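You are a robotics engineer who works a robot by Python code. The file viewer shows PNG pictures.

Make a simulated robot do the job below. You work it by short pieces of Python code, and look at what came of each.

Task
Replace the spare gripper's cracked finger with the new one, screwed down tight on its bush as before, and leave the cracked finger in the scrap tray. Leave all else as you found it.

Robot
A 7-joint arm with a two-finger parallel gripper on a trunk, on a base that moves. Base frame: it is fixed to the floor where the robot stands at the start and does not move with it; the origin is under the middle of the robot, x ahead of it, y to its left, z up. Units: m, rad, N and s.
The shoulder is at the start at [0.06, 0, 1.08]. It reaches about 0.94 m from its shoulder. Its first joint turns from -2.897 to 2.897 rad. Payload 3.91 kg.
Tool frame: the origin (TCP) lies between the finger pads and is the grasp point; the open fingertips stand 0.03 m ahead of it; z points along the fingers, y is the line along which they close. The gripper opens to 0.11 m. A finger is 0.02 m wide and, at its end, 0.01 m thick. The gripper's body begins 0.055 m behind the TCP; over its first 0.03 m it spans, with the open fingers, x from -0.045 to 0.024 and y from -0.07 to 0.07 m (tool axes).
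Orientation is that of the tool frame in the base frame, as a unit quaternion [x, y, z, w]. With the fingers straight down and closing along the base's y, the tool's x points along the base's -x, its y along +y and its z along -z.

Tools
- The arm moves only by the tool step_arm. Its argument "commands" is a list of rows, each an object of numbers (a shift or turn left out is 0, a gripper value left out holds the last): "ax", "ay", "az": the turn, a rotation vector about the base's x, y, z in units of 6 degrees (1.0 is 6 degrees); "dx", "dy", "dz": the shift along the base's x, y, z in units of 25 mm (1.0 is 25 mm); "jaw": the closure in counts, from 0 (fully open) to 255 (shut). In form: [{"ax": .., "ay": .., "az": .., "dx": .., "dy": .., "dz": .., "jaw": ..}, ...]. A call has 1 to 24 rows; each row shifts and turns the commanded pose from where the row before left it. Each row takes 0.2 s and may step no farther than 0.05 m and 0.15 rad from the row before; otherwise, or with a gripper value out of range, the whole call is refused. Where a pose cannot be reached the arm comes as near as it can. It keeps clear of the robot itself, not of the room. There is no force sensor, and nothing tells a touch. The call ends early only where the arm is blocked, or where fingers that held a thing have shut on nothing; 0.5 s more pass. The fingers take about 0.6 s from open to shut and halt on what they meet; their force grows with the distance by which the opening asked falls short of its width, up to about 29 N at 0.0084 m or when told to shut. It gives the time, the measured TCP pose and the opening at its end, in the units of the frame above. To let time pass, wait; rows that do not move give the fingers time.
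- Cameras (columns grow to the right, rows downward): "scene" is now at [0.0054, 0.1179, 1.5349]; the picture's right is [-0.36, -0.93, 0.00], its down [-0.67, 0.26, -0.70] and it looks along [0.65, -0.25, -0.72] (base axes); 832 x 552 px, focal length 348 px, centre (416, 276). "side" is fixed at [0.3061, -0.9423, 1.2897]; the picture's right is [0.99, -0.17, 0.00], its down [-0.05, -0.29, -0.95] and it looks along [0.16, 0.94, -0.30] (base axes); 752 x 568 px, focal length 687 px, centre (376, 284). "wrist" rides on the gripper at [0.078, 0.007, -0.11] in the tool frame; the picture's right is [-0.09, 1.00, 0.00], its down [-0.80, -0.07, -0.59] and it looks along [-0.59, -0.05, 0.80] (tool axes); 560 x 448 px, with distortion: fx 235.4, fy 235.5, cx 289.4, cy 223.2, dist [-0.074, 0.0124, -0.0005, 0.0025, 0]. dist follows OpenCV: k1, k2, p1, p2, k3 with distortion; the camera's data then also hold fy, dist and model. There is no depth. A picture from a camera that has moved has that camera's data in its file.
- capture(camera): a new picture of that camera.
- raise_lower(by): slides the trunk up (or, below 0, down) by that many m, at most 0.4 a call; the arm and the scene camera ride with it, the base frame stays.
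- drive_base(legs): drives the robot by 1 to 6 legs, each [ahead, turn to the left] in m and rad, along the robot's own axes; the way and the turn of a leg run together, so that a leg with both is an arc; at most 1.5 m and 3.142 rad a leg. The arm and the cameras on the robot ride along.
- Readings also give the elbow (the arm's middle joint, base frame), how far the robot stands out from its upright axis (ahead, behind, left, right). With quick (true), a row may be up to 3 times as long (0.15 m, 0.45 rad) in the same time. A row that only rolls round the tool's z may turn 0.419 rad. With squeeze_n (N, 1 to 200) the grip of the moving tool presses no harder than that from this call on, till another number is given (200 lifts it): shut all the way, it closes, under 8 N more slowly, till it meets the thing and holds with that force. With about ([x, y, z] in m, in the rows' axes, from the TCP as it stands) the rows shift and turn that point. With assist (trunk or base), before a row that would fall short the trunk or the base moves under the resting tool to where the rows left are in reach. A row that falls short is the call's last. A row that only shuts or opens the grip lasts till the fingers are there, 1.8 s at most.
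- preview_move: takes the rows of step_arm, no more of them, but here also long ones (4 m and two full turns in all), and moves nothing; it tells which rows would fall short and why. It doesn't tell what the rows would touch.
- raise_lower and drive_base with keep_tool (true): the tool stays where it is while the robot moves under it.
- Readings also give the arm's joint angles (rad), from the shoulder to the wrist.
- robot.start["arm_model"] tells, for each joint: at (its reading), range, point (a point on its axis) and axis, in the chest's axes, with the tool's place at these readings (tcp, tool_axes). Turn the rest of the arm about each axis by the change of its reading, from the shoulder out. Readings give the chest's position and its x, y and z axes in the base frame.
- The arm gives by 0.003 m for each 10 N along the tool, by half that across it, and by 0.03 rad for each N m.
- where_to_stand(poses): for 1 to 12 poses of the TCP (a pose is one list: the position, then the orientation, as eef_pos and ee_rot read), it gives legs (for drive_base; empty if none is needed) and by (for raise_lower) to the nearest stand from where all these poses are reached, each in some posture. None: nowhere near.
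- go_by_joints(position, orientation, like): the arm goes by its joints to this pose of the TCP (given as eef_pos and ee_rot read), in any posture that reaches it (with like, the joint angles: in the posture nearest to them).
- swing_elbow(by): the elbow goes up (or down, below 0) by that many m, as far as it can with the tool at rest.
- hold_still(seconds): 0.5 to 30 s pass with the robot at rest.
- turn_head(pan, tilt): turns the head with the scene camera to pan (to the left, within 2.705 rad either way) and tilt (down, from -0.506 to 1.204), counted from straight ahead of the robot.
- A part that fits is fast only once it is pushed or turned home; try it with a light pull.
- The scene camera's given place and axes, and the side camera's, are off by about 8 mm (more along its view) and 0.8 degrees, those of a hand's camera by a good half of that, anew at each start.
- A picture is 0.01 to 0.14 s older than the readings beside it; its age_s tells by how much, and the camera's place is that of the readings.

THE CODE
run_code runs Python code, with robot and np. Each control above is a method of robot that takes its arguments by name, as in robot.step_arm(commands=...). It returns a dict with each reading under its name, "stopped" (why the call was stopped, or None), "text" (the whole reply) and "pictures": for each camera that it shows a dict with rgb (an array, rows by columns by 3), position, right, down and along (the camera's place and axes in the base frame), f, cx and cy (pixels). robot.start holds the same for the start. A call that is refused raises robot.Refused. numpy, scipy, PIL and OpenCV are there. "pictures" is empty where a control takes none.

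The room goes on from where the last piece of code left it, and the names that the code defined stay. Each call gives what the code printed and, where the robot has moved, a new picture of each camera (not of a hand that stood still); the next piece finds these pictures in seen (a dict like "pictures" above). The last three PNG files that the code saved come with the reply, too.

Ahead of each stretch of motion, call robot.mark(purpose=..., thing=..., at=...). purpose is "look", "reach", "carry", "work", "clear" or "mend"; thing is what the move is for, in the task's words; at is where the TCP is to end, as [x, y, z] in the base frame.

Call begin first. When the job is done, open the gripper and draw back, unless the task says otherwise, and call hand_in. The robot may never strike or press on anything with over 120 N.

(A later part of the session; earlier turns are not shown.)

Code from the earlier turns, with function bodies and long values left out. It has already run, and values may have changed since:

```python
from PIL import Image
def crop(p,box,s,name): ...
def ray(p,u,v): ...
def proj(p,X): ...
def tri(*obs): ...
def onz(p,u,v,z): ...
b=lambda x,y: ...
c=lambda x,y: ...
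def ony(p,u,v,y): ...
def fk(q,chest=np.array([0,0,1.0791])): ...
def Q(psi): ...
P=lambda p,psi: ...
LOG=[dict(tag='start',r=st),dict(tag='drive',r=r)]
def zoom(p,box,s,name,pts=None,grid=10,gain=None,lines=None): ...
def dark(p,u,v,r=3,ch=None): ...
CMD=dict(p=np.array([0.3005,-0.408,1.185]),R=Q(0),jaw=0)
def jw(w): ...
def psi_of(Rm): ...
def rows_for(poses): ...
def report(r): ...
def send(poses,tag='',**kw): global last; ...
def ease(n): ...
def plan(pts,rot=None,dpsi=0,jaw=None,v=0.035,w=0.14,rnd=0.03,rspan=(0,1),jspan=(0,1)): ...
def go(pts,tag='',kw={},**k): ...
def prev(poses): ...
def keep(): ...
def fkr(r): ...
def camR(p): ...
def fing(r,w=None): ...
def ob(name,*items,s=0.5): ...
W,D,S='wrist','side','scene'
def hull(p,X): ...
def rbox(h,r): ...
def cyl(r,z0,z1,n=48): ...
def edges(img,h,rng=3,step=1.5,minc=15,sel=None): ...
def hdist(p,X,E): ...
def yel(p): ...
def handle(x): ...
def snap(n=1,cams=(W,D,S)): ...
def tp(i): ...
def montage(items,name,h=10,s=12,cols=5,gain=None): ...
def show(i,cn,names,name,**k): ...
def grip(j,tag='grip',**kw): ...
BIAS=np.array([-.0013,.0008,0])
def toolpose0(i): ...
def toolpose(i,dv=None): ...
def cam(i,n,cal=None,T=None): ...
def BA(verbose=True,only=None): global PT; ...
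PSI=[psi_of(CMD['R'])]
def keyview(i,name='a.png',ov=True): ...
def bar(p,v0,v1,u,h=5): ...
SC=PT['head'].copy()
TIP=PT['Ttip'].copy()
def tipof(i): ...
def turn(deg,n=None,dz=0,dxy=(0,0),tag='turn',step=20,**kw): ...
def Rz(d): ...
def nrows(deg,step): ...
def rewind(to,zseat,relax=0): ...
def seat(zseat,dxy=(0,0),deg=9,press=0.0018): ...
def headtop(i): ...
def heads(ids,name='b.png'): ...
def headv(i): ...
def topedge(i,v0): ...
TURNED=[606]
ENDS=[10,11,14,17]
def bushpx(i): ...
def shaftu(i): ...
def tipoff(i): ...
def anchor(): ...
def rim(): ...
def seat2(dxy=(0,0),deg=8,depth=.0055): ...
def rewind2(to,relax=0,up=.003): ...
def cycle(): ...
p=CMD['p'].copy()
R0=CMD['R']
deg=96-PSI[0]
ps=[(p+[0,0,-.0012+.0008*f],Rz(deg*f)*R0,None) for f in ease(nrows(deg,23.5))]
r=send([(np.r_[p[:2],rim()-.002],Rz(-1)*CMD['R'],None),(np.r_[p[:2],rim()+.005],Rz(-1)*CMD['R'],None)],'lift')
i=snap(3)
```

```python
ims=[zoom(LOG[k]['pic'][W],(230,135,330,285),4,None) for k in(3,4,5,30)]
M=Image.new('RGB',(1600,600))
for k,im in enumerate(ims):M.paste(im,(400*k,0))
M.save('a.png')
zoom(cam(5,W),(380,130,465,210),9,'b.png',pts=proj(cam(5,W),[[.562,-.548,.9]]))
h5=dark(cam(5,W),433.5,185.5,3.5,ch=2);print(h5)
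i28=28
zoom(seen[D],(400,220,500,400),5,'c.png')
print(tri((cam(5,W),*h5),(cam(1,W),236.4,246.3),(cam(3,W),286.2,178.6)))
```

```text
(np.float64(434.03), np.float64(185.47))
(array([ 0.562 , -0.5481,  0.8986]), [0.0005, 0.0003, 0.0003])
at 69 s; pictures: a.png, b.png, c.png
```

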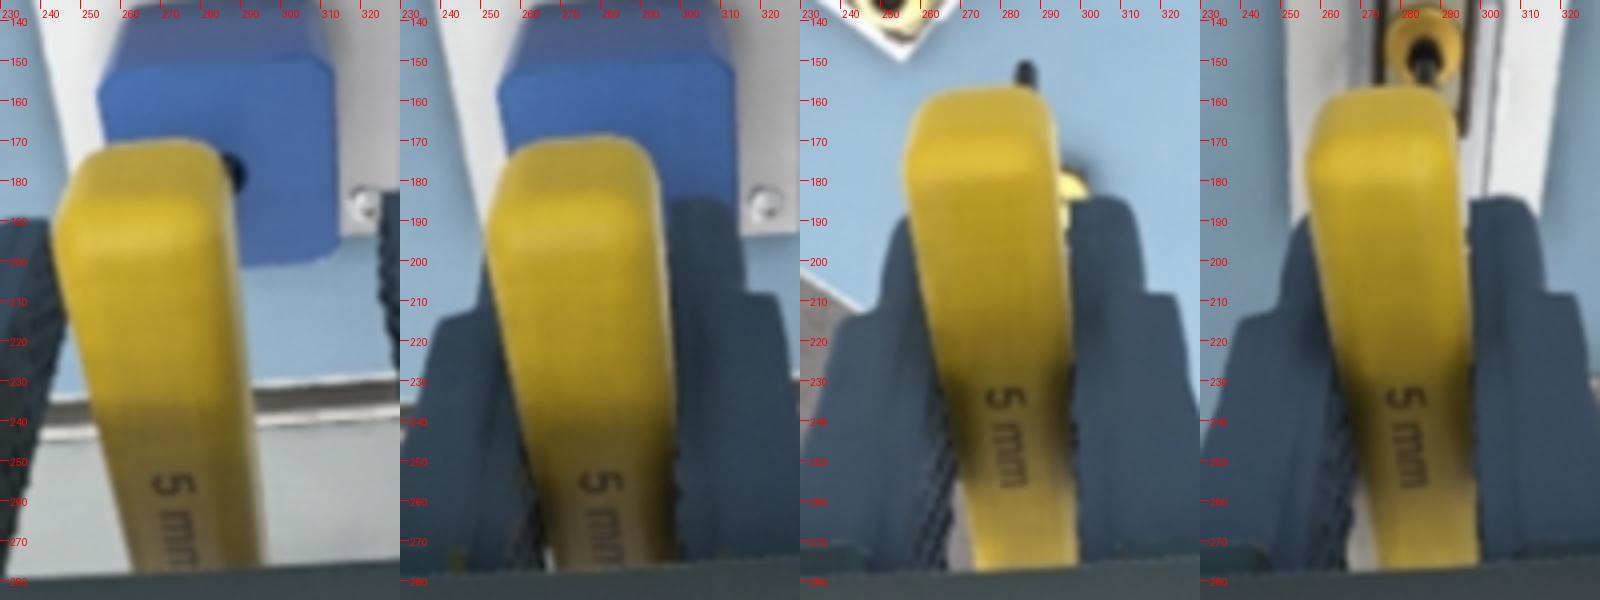

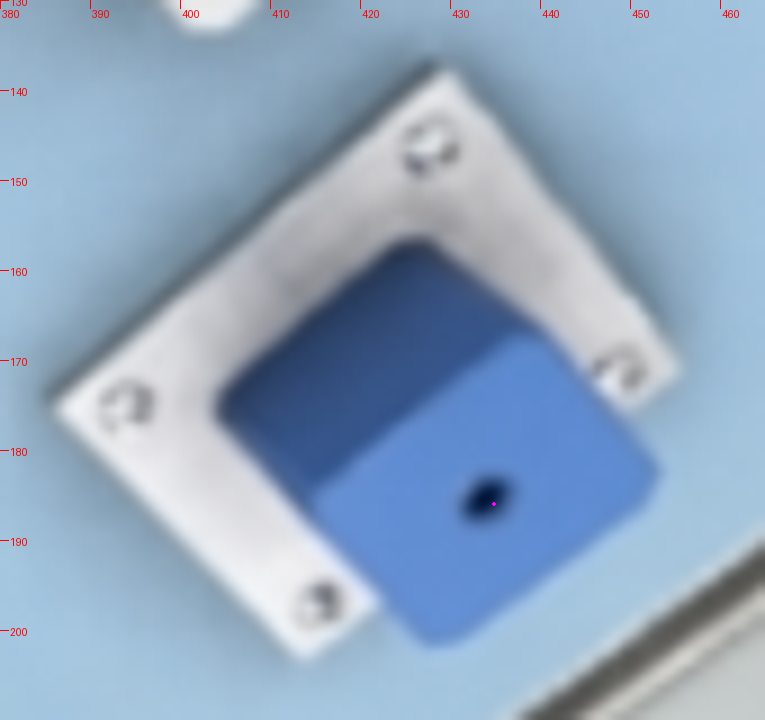

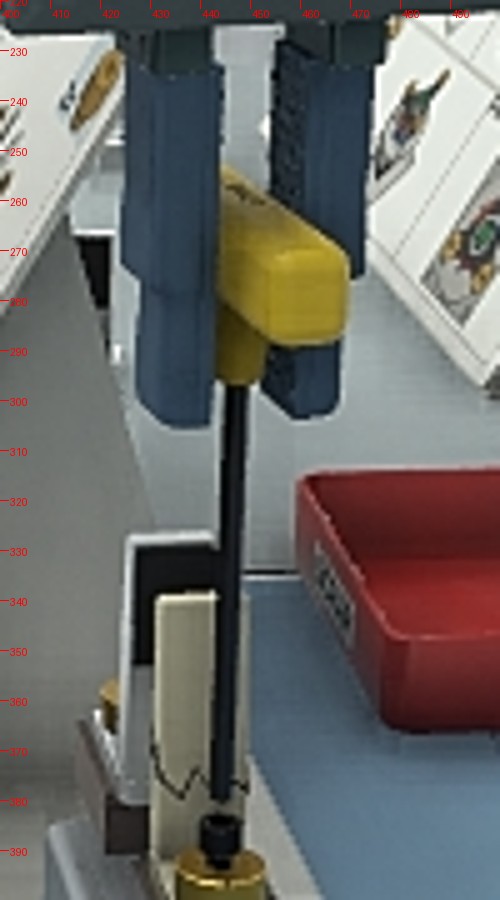

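```python
HOLE=np.array([.562,-.5481,.8995])
robot.mark(purpose="carry",thing="hex key",at=[0.562,-0.548,0.972])
tgt=HOLE-BIAS+[0,0,TIP[2]+.004]
pl=plan([CMD['p']+[0,-.003,.02],tgt+[0,0,.025],tgt],dpsi=86.4-PSI[0],rnd=.03);prev(pl)
r=send(pl,'keyback');PSI[0]=86.4;i=snap(3);print((tipof(i)-HOLE)*1e3)
p=cam(i,W);zoom(p,(261,125,311,175),16,'a.png',pts=proj(p,[HOLE,tipof(i)]),grid=5,gain=.7)
```

```text
11 every row is in reach
[31] t 72.2 pos [0.5652, -0.5484, 1.0207] err mm [1.9 0.5 0.3] psi 86.27 rot err mrad [-1.5 -1.4 -2.2] w 0.016 q [0.801, 0.899, -0.379, 1.0, 0.307, 1.29, -2.639] chest z 1.0792  
  tool[31] [ 0.5638 -0.5476  1.0212] psi 86.24 zaxis mrad [ 4.9 -3.4] | vs cmd mm [0.47 1.25 0.7 ] mrad [-3.4 -4.9 -2.9] | vs read [-1.43  0.75  0.45]
[2.3332 0.4062 4.7048]
at 72 s; pictures: scene, wrist, side, a.png
```

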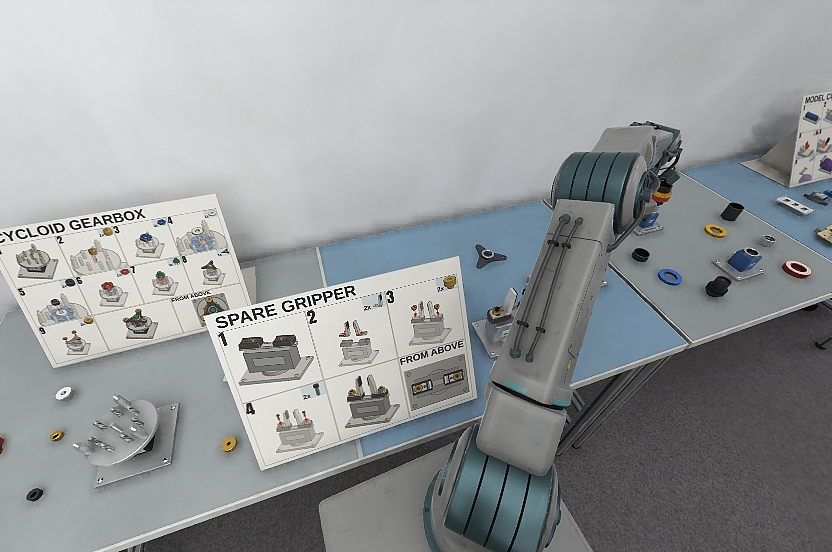

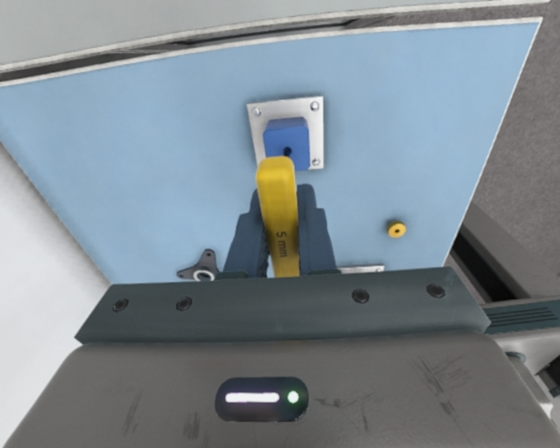

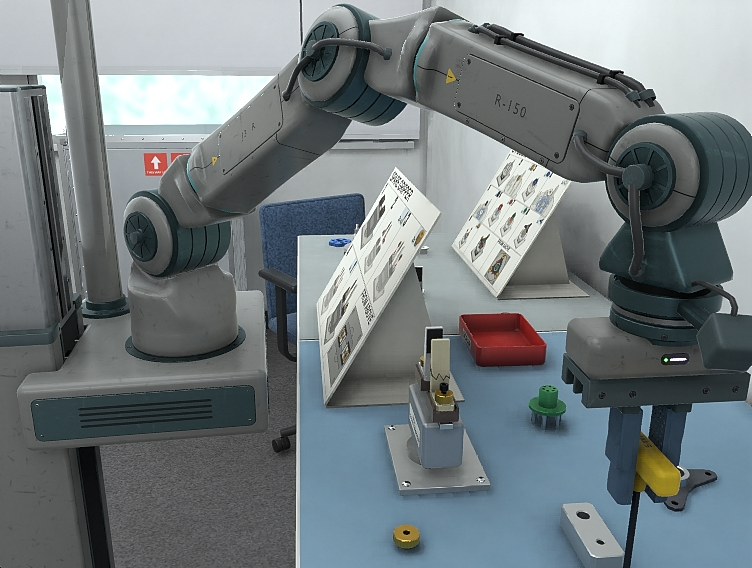

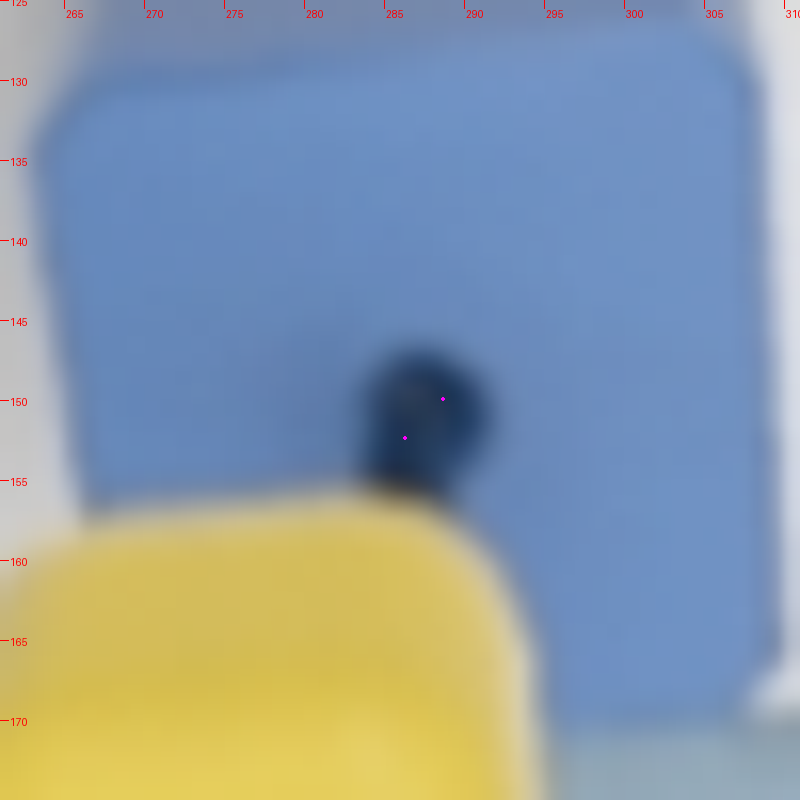

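```python
anchor();p=CMD['p']+[-.0012,.0003,0]
r=go([p-[0,0,.002],p-[0,0,.010]],'keyin',v=.004,rnd=.001)
assert r['eef_pos'][2]-CMD['p'][2]<.003
r=go([np.r_[p[:2],0.9725]],'keyin',v=.010)
i=snap(2)
```

```text
[32] t 73.4 pos [0.562, -0.5491, 1.0111] err mm [-2.  -1.   0.4] psi 86.35 rot err mrad [-0.1 -2.8 -0.8] w 0.016 q [0.801, 0.904, -0.375, 1.025, 0.309, 1.26, -2.644] chest z 1.0792  
[33] t 74.8 pos [0.5617, -0.5495, 0.9755] err mm [-2.3 -1.4  3. ] psi 86.35 rot err mrad [ 1.3 -4.3 -0.8] w 0.016 q [0.806, 0.937, -0.358, 1.061, 0.312, 1.19, -2.651] chest z 1.0794  
  tool[33] [ 0.5612 -0.5486  0.9753] psi 86.19 zaxis mrad [ 6.7 -1.9] | vs cmd mm [-2.8  -0.47  2.77] mrad [-1.9 -6.7 -3.7] | vs read [-0.5   0.93 -0.23]
at 75 s; pictures: scene, wrist, side
```

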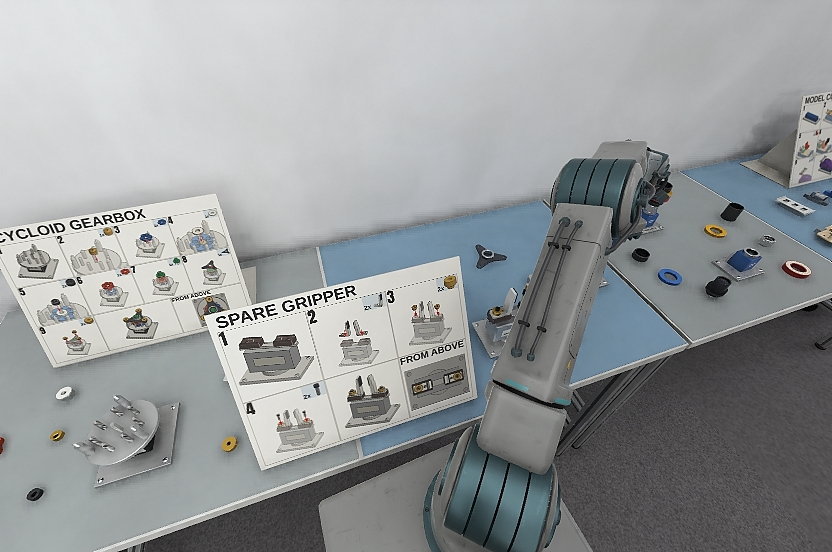

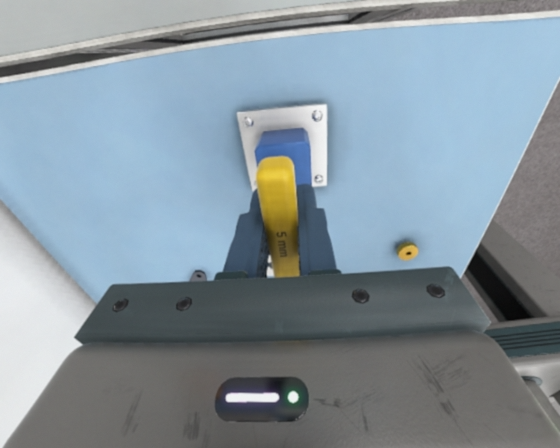

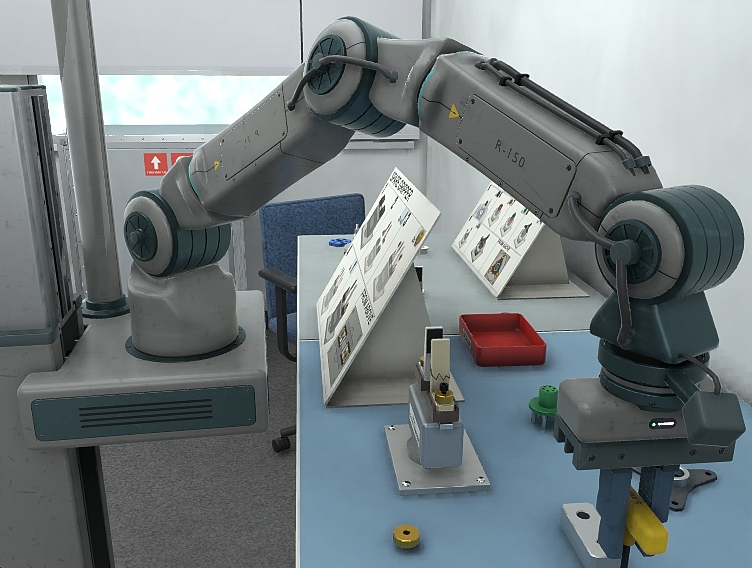

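```python
robot.mark(purpose="clear",thing="hex key",at=[0.562,-0.548,1.04])
r=send([(CMD['p']+[0,0,.003],CMD['R'],None),(CMD['p']+[0,0,.003],CMD['R'],jw(.036))],'release');anchor()
robot.mark(purpose="reach",thing="screw",at=[0.488,-0.2987,0.9895])
tgt=np.r_[SC[:2]-BIAS[:2],.9895]
pl=plan([np.r_[CMD['p'][:2],1.06],np.r_[tgt[:2]+[0,-.008],1.04],tgt],rnd=.03,jaw=jw(.028),jspan=(.4,.6));prev(pl)
r=send(pl,'toscrew');i=snap(3)
def both(i,X,name='a.png',hw=40,hd=30,lines=[],pts=None,gain=.75,size=800):
    ims=[]
    for cn,h in((W,hw),(D,hd)):
        p=cam(i,cn);u,v=proj(p,X)[0].round().astype(int)
        ims.append(zoom(p,(u-h,v-h,u+h,v+h),size/2/h,None,grid=5 if h<=40 else 10,gain=gain,pts=None if pts is None else proj(p,pts),lines=[hull(p,L) if len(L)>12 else proj(p,L) for L in lines]))
    M=Image.new('RGB',(2*size,size))
    for k,im in enumerate(ims):M.paste(im,(size*k,0))
    M.save(name)
def fingers(i):
    t,Rt=toolpose(i);w=LOG[i]['r']['width']+.0014
    return [Rt.apply([[.0096,s*w/2,0],[.0096,s*w/2,.03],[-.0096,s*w/2,.03],[-.0096,s*w/2,0]])+t for s in(-1,1)]
XY=lambda p:np.r_[p[:2],0]
both(i,SC,lines=fingers(i)+[cyl(.0047,.9612,.9666)+XY(SC),cyl(.0098,.949,.957)+XY(SC)])
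```

```text
[34] t 75.5 pos [0.5624, -0.5495, 0.9729] err mm [-1.6 -1.4 -2.6] psi 86.35 rot err mrad [ 1.3 -4.3 -0.8] w 0.0359 q [0.806, 0.937, -0.356, 1.065, 0.312, 1.189, -2.651] chest z 1.0791  
13 every row is in reach
[35] t 78.8 pos [0.4892, -0.2983, 0.9907] err mm [-0.1  1.2  1.2] psi 86.19 rot err mrad [-0.1 -2.8 -3.7] w 0.0297 q [0.431, 0.342, -0.419, 2.082, 0.204, 0.754, -2.485] chest z 1.0791  
  tool[35] [ 0.4884 -0.2972  0.9909] psi 86.31 zaxis mrad [ 2.5 -2.1] | vs cmd mm [-0.84  2.29  1.38] mrad [-2.1 -2.5 -1.6] | vs read [-0.76  1.13  0.18]
at 79 s; pictures: scene, wrist, side, a.png
```

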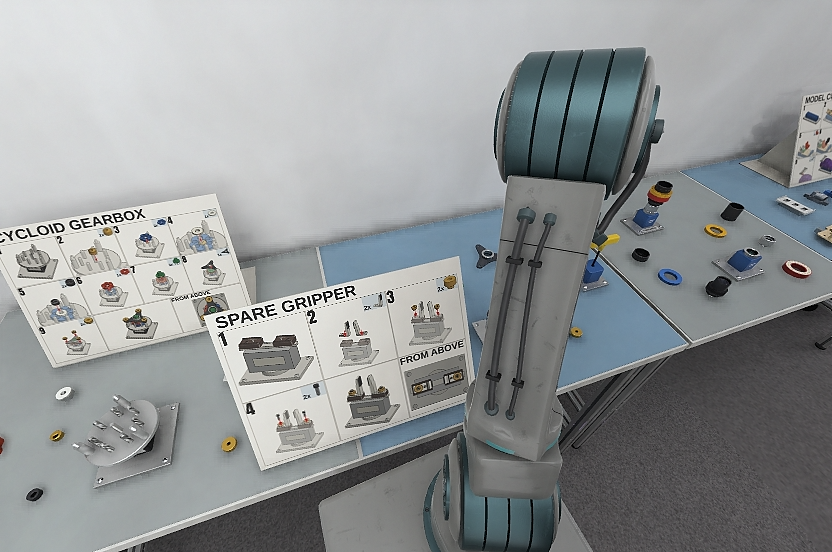

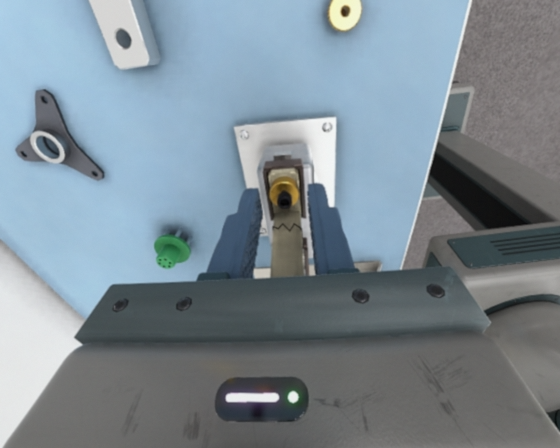

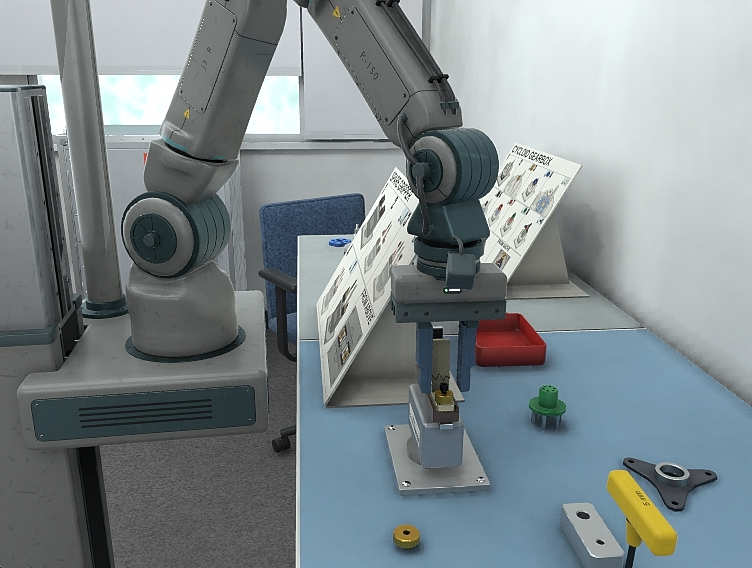

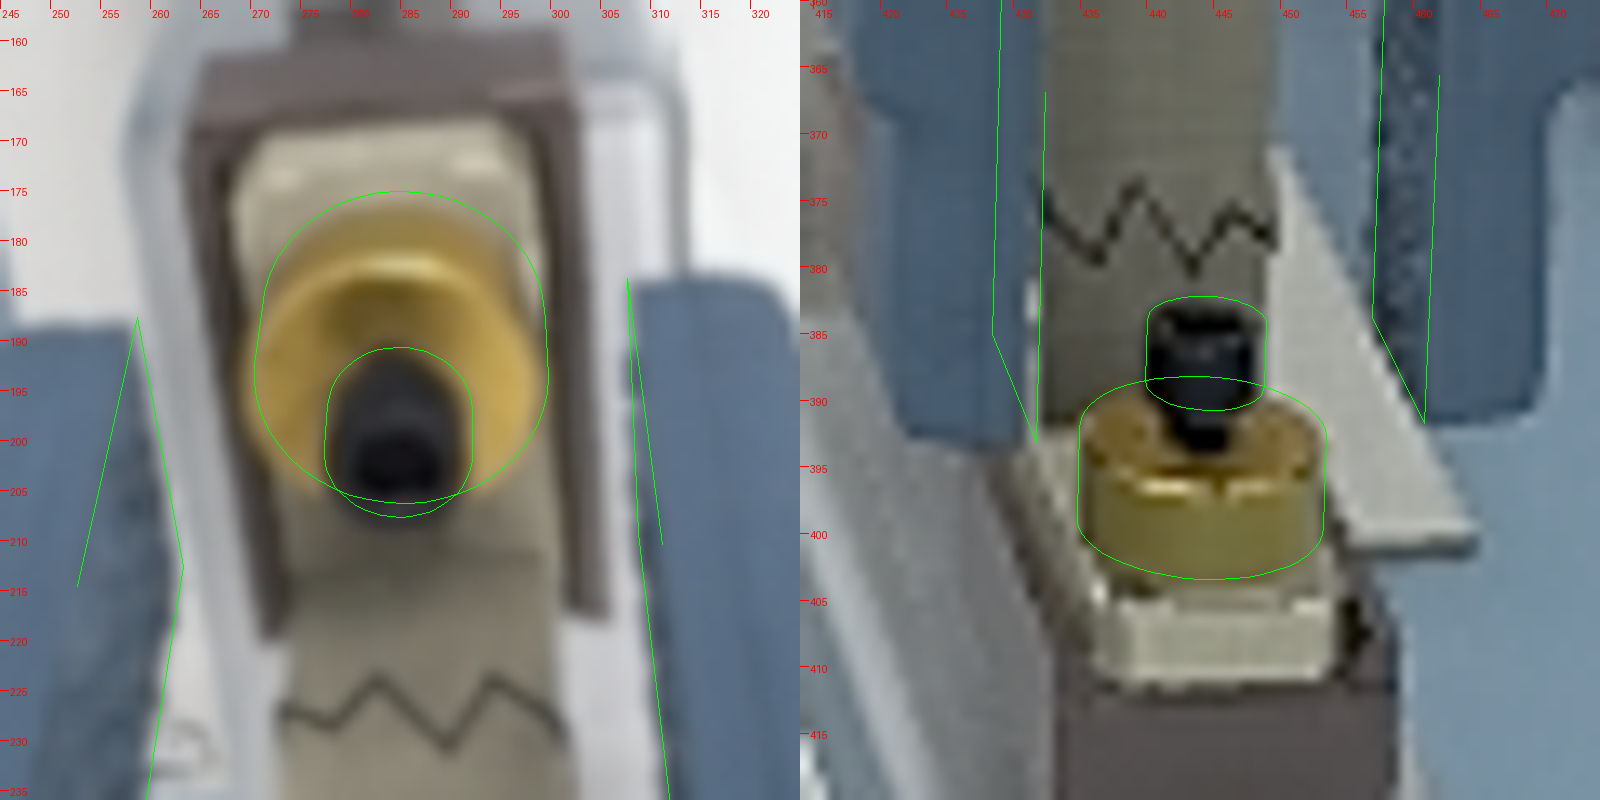

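```python
anchor();p=CMD['p']+[0,-.0006,-.0015]
r=send([(p,CMD['R'],jw(.018)),(p,CMD['R'],255)],'gripscrew',squeeze_n=20);iS=snap(3)
both(iS,SC,'b.png',lines=fingers(iS))
assert .006<r['width']<.011
robot.mark(purpose="carry",thing="screw",at=[0.598,-0.449,0.905])
r=go([p+[0,0,.004]],'pull',v=.002)
if abs(r['eef_pos'][2]-CMD['p'][2])<.002:
    r=go([p+[0,0,.032]],'pull',v=.008)
i=snap(3);both(i,SC+[0,0,.015],hw=40,hd=35)
```

```text
[36] t 79.9 pos [0.4881, -0.2997, 0.9905] err mm [-1.1 -0.8  1.3] psi 86.35 rot err mrad [-0.1 -2.8 -0.8] w 0.0089 q [0.436, 0.346, -0.417, 2.08, 0.206, 0.75, -2.491] chest z 1.0791  
  tool[36] [ 0.4875 -0.2994  0.99  ] psi 86.12 zaxis mrad [ 3.8 -3. ] | vs cmd mm [-1.71 -0.49  0.76] mrad [-3.  -3.8 -4.9] | vs read [-0.61  0.31 -0.54]
[37] t 80.7 pos [0.4887, -0.2978, 0.9945] err mm [-0.5  1.1  1.3] psi 86.35 rot err mrad [-0.1 -2.8 -0.8] w 0.0089 q [0.431, 0.339, -0.419, 2.077, 0.199, 0.763, -2.482] chest z 1.0791  
[38] t 82.1 pos [0.4906, -0.2993, 1.0215] err mm [ 1.4 -0.4  0.3] psi 86.35 rot err mrad [-0.1 -2.8 -0.8] w 0.0089 q [0.419, 0.29, -0.429, 2.046, 0.164, 0.836, -2.45] chest z 1.0791  
  tool[38] [ 0.4892 -0.2986  1.0214] psi 86.16 zaxis mrad [ 4.7 -3.6] | vs cmd mm [-0.04  0.28  0.24] mrad [-3.5 -4.7 -4.1] | vs read [-1.44  0.68 -0.06]
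at 82 s; pictures: scene, wrist, side, b.png, a.png
```

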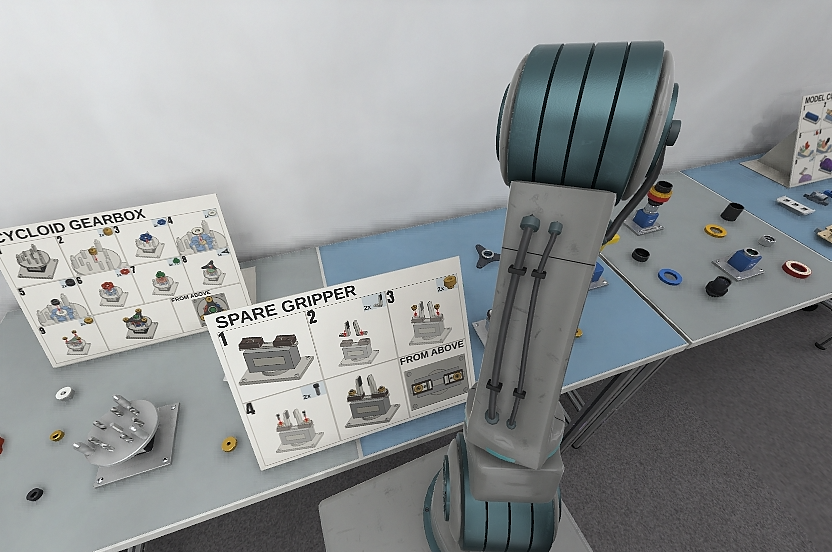

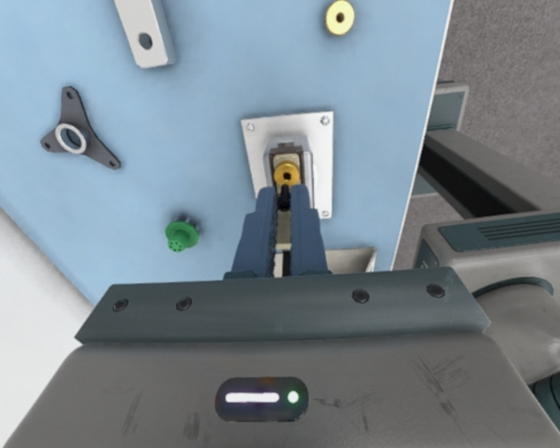

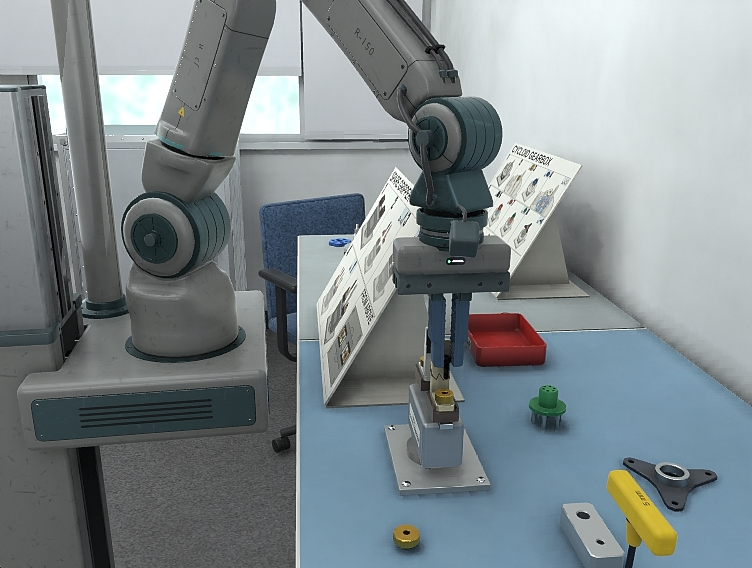

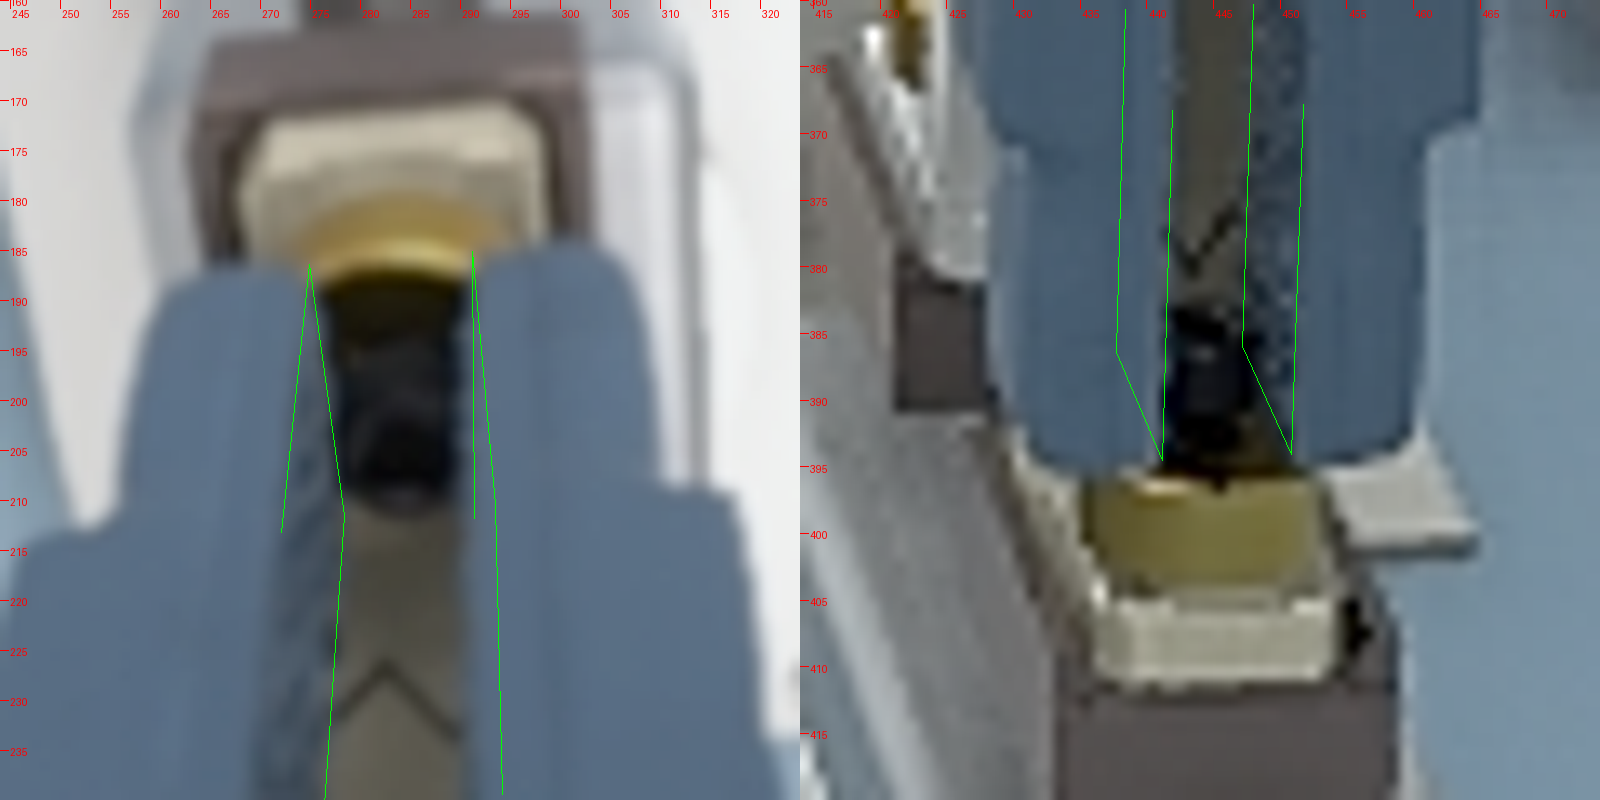

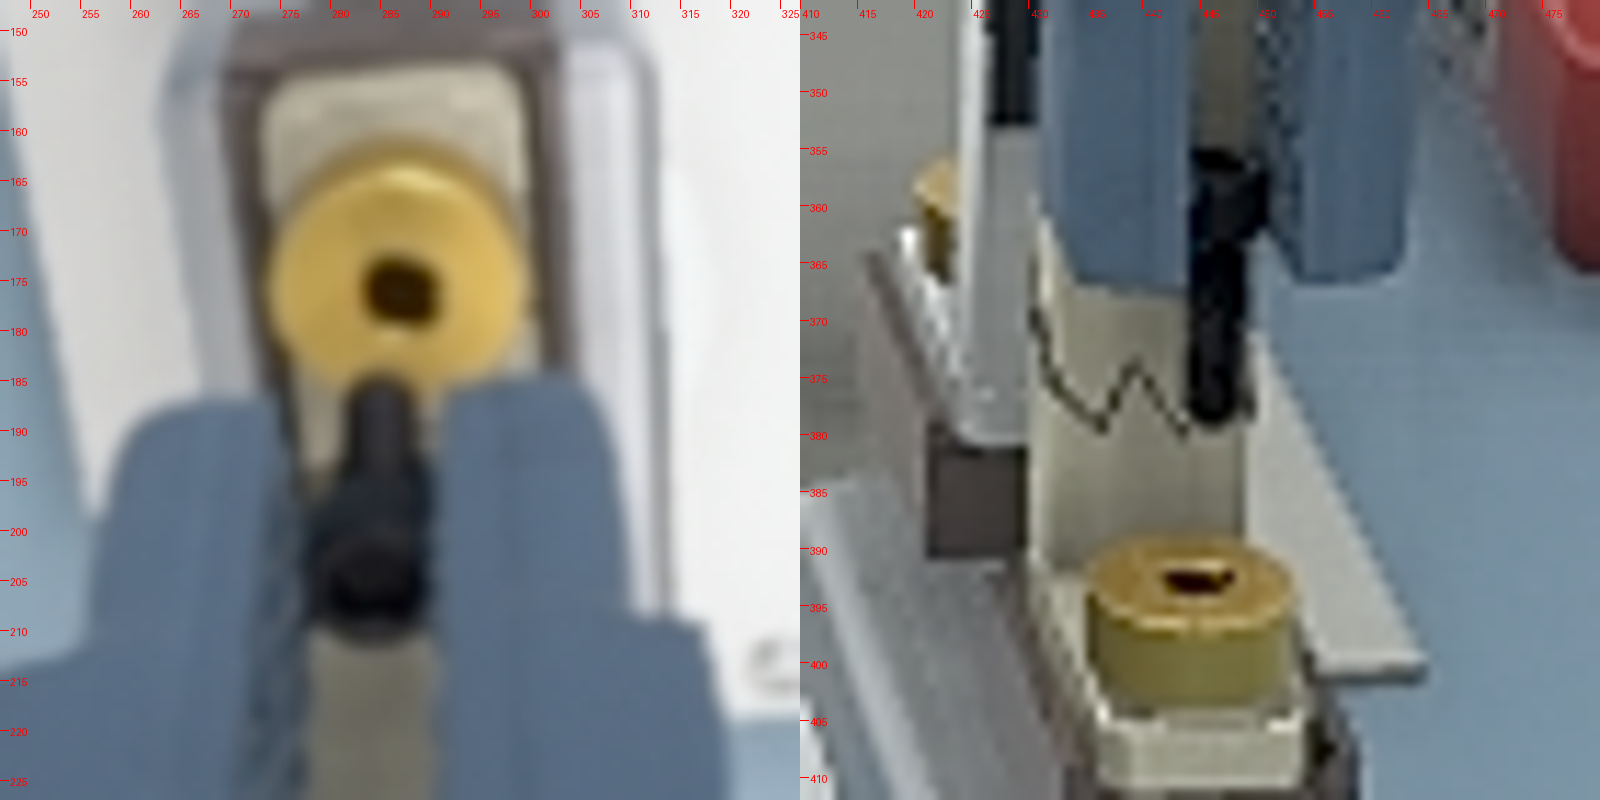

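```python
t,Rt=toolpose(1)
for uv in((121,56),(97,28),(120,6),(143,32),(210,68),(311,127)): print(Rt.inv().apply(ony(cam(1,D),*uv,-.408)-t))
for k in(11,30,35,38,31,33,10,23):
    p=cam(k,W);uv=proj(p,PT['nut'])[0];m=dark(p,*uv,4.5 if k not in(35,38) else 6.5,ch=0);print(k,uv,m);ob('nut',(k,W,*m),s=.4)
for k in(11,30,35,38):
    p=cam(k,W);uv=proj(p,PT['big'])[0];m=dark(p,*uv,10 if k<35 else 12);print(k,uv,m);ob('big',(k,W,*m),s=.5)
ob('bushtop',(38,W,287.1,176.1),(38,D,444.4,392.8),s=.3)
ob('Tscrew',(38,W,285.2,187.5),(38,D,446.2,378.0),s=.3)
BA(only=['bushtop','Tscrew','small','big','head','Ttip'])
```

```text
[ 0.085  -0.0009 -0.1091]
[ 0.0989 -0.001  -0.1273]
[ 0.0822 -0.001  -0.1416]
[ 0.0687 -0.0009 -0.1251]
[ 0.0247 -0.0007 -0.1013]
[-0.0466 -0.0004 -0.0592]
11 [345.1425  33.8601] (np.float64(345.08), np.float64(34.0))
30 [340.4834  35.1407] (np.float64(340.39), np.float64(35.3))
35 [346.1984  10.1495] (np.float64(345.25), np.float64(11.44))
38 [340.3078  17.5212] (np.float64(340.0), np.float64(18.04))
31 [398.1068 230.5802] (np.float64(397.15), np.float64(231.16))
33 [409.0225 253.4416] (np.float64(408.76), np.float64(253.47))
10 [367.8146 152.3204] (np.float64(367.62), np.float64(152.79))
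23 [375.4806 115.6721] (np.float64(375.04), np.float64(116.73))
11 [181.7437  18.0722] (np.float64(182.0), np.float64(18.58))
30 [184.1222  24.0078] (np.float64(184.35), np.float64(24.25))
35 [124.1512  37.1989] (np.float64(123.88), np.float64(38.82))
38 [145.816   41.1331] (np.float64(145.9), np.float64(41.34))
wrist [ 3.0566 -5.2021  4.5526 -3.4101 -1.5759 -2.92  ] +- [0.3 0.4 0.7 1.3 0.9 1.1]
side [-2.8882  0.8309  4.8849 -3.7268  0.7165 -3.8216] +- [1.7 1.9 1.3 2.9 2.3 2. ]
scene [-0.8489  7.4613 -3.9734 -2.1623  5.2546  6.6364] +- [2.9 3.1 3.1 3.1 3.1 3.6]
fp [-0.3911  0.8043 -0.1351] rms 0.39903651260068534
Tscrew [-0.0012 -0.      0.048 ] [0.6 0.2 1.2]
Ttip [-0.0002  0.0001  0.1168] [0.3 0.2 0.8]
big [ 0.6006 -0.4096  0.8708] [0.3 0.3 0.9]
bushtop [ 0.4882 -0.2983  0.9566] [0.3 0.6 1.1]
head [ 0.488  -0.2985  0.9601] [0.3 0.3 0.9]
small [ 0.5982 -0.4495  0.8709] [0.3 0.3 0.9]
at 82 s; pictures: none, as the robot has not moved
```

```python
SC=PT['head'].copy();anchor()
def tcp_for(X,Tpt,Rr): return np.array(X)-Rr.apply(Tpt)-BIAS
tgt=tcp_for(PT['small']+[0,0,.004],PT['Tscrew'],Q(92))
pl=plan([CMD['p']+[.035,-.045,0],tgt+[0,0,.03],tgt],dpsi=92-PSI[0],rnd=.03);prev(pl)
r=send(pl,'screwpark');PSI[0]=92;i=snap(3)
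def inhand(i,Tpt): t,Rt=toolpose(i);return t+Rt.apply(Tpt)
X=inhand(i,PT['Tscrew']);print((X-PT['small'])*1e3)
both(i,PT['small'],pts=[X,PT['small'],PT['small']+[0,0,X[2]-PT['small'][2]]],hw=20,hd=20)
```

```text
9 every row is in reach
[39] t 84.3 pos [0.5982, -0.4519, 0.9224] err mm [-1.3 -0.4 -0.6] psi 91.46 rot err mrad [ 2.8  2.9 -9.4] w 0.0089 q [0.639, 0.85, -0.325, 1.393, 0.298, 0.949, -2.635] chest z 1.079  
  tool[39] [ 0.5976 -0.4516  0.9221] psi 91.41 zaxis mrad [ 1.1 -0.6] | vs cmd mm [-1.97 -0.05 -0.9 ] mrad [ -0.5  -1.1 -10.3] | vs read [-0.65  0.34 -0.32]
[-0.6054 -0.8722  3.0977]
at 84 s; pictures: scene, wrist, side, a.png
```

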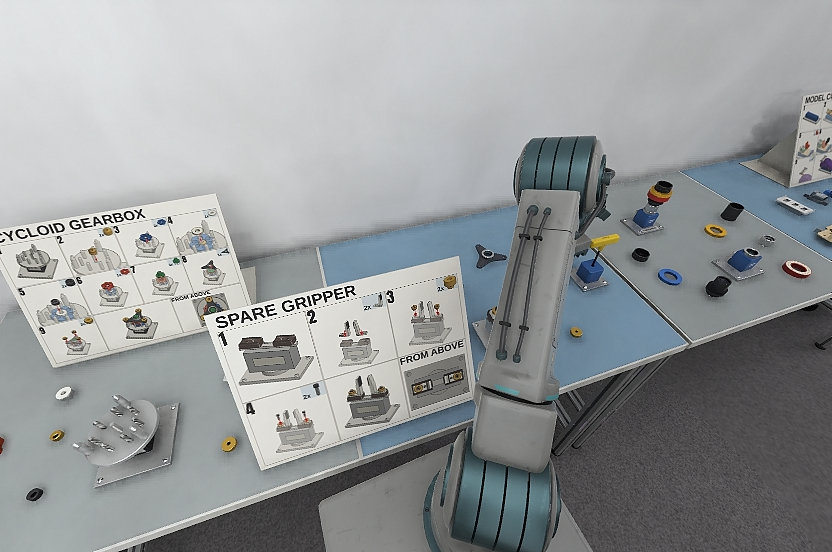

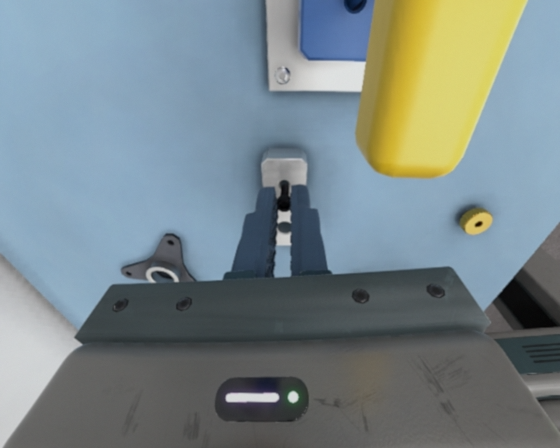

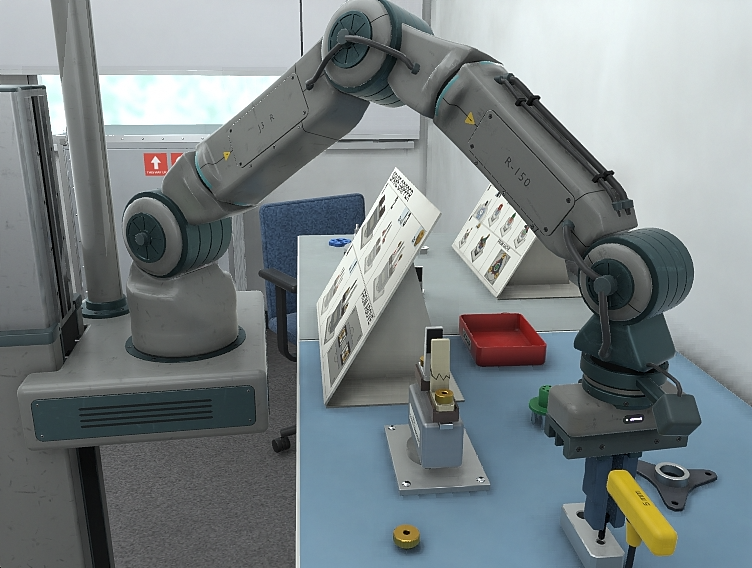

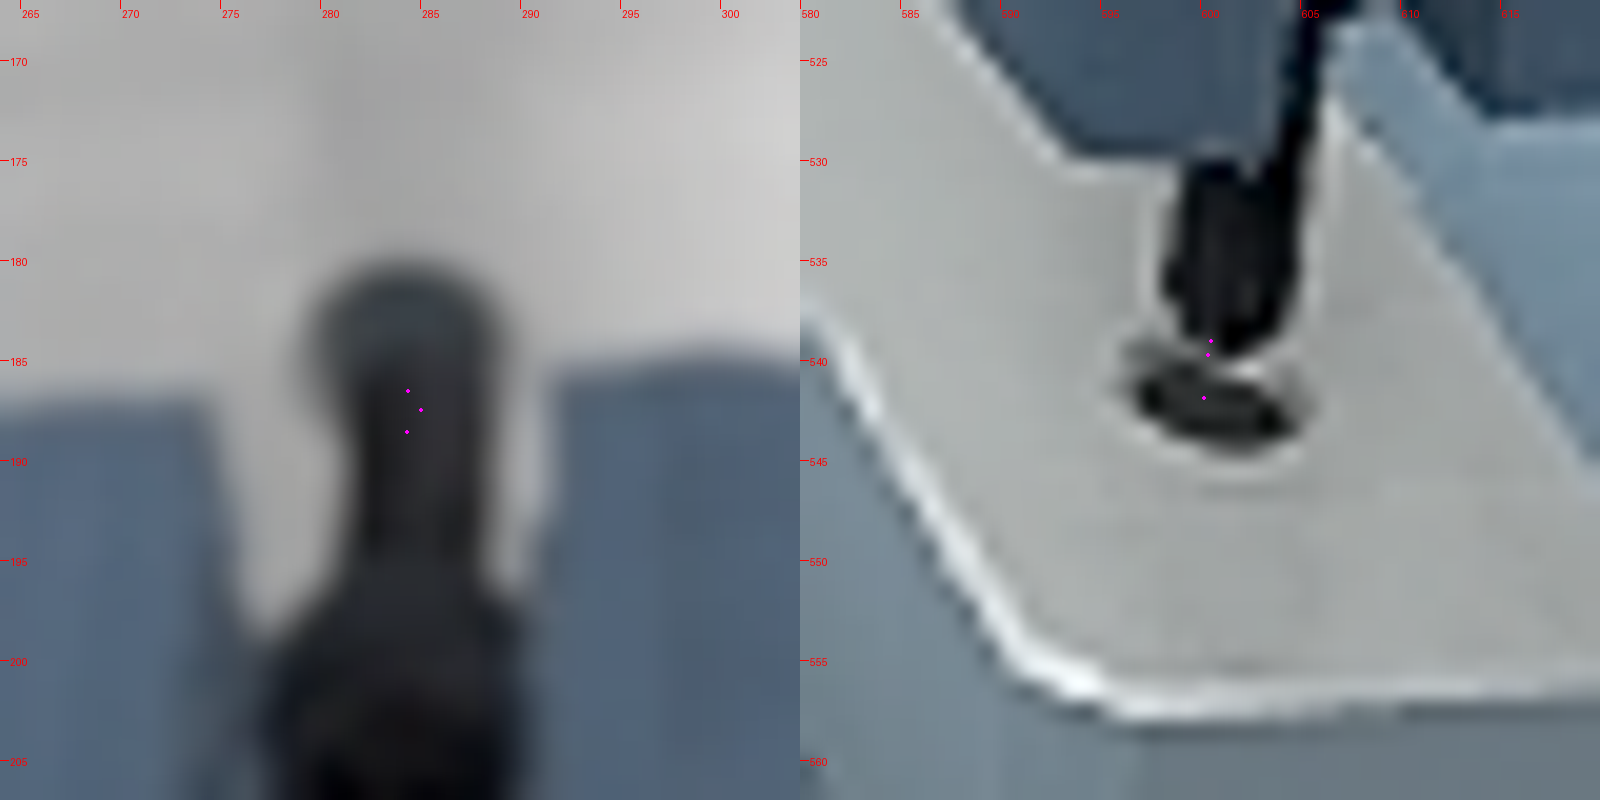

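```python
ob('small',(39,W,284.4,184.6),s=.3);ob('Tscrew',(39,W,285.2,187.5),(39,D,601.3,538.0),s=.3)
p=cam(39,W);ob('nut',(39,W,*dark(p,*proj(p,PT['nut'])[0],6,ch=0)),s=.4)
BA(only=['Tscrew','small']);e=inhand(39,PT['Tscrew'])-PT['small'];print(e*1e3)
anchor();p=CMD['p']-XY(e)
r=go([p-[0,0,e[2]-.001],p-[0,0,e[2]+.003]],'in',v=.003,rnd=.001)
if r['eef_pos'][2]-CMD['p'][2]<.0018:
    r=go([p-[0,0,e[2]+.012]],'in',v=.004)
i=snap(2);both(i,PT['small'],hw=30,hd=30)
```

```text
wrist [ 3.0012 -5.0351  4.801  -2.6548 -1.5488 -2.0945] +- [0.3 0.4 0.6 1.2 0.9 1. ]
side [-3.5807 -0.1733  4.0577 -4.6339  1.9881 -1.2872] +- [1.6 1.8 1.1 2.7 2.2 1.8]
scene [-0.9357  6.5157 -3.9796 -3.3482  5.3277  7.0318] +- [2.9 3.  3.  3.1 3.1 3.6]
fp [-0.4433  0.7796 -0.1225] rms 0.45744457762957547
Tscrew [-0.0008 -0.0001  0.0473] [0.4 0.2 0.9]
small [ 0.5983 -0.4498  0.8702] [0.2 0.2 0.8]
[-0.4427 -0.5893  4.9777]
[40] t 85.5 pos [0.6005, -0.4511, 0.9144] err mm [ 1.9  0.2 -0. ] psi 91.46 rot err mrad [ 1.4  1.4 -9.4] w 0.0089 q [0.641, 0.86, -0.319, 1.396, 0.3, 0.934, -2.635] chest z 1.079  
[41] t 86.7 pos [0.5988, -0.4501, 0.9066] err mm [0.2 1.2 1.2] psi 91.46 rot err mrad [ 2.8  2.9 -9.4] w 0.0089 q [0.644, 0.873, -0.314, 1.401, 0.302, 0.916, -2.639] chest z 1.079  
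  tool[41] [ 0.5986 -0.4502  0.9062] psi 91.51 zaxis mrad [-0.6 -1.2] | vs cmd mm [-0.    1.07  0.78] mrad [-1.2  0.6 -8.6] | vs read [-0.16 -0.14 -0.4 ]
at 87 s; pictures: scene, wrist, side, a.png
```

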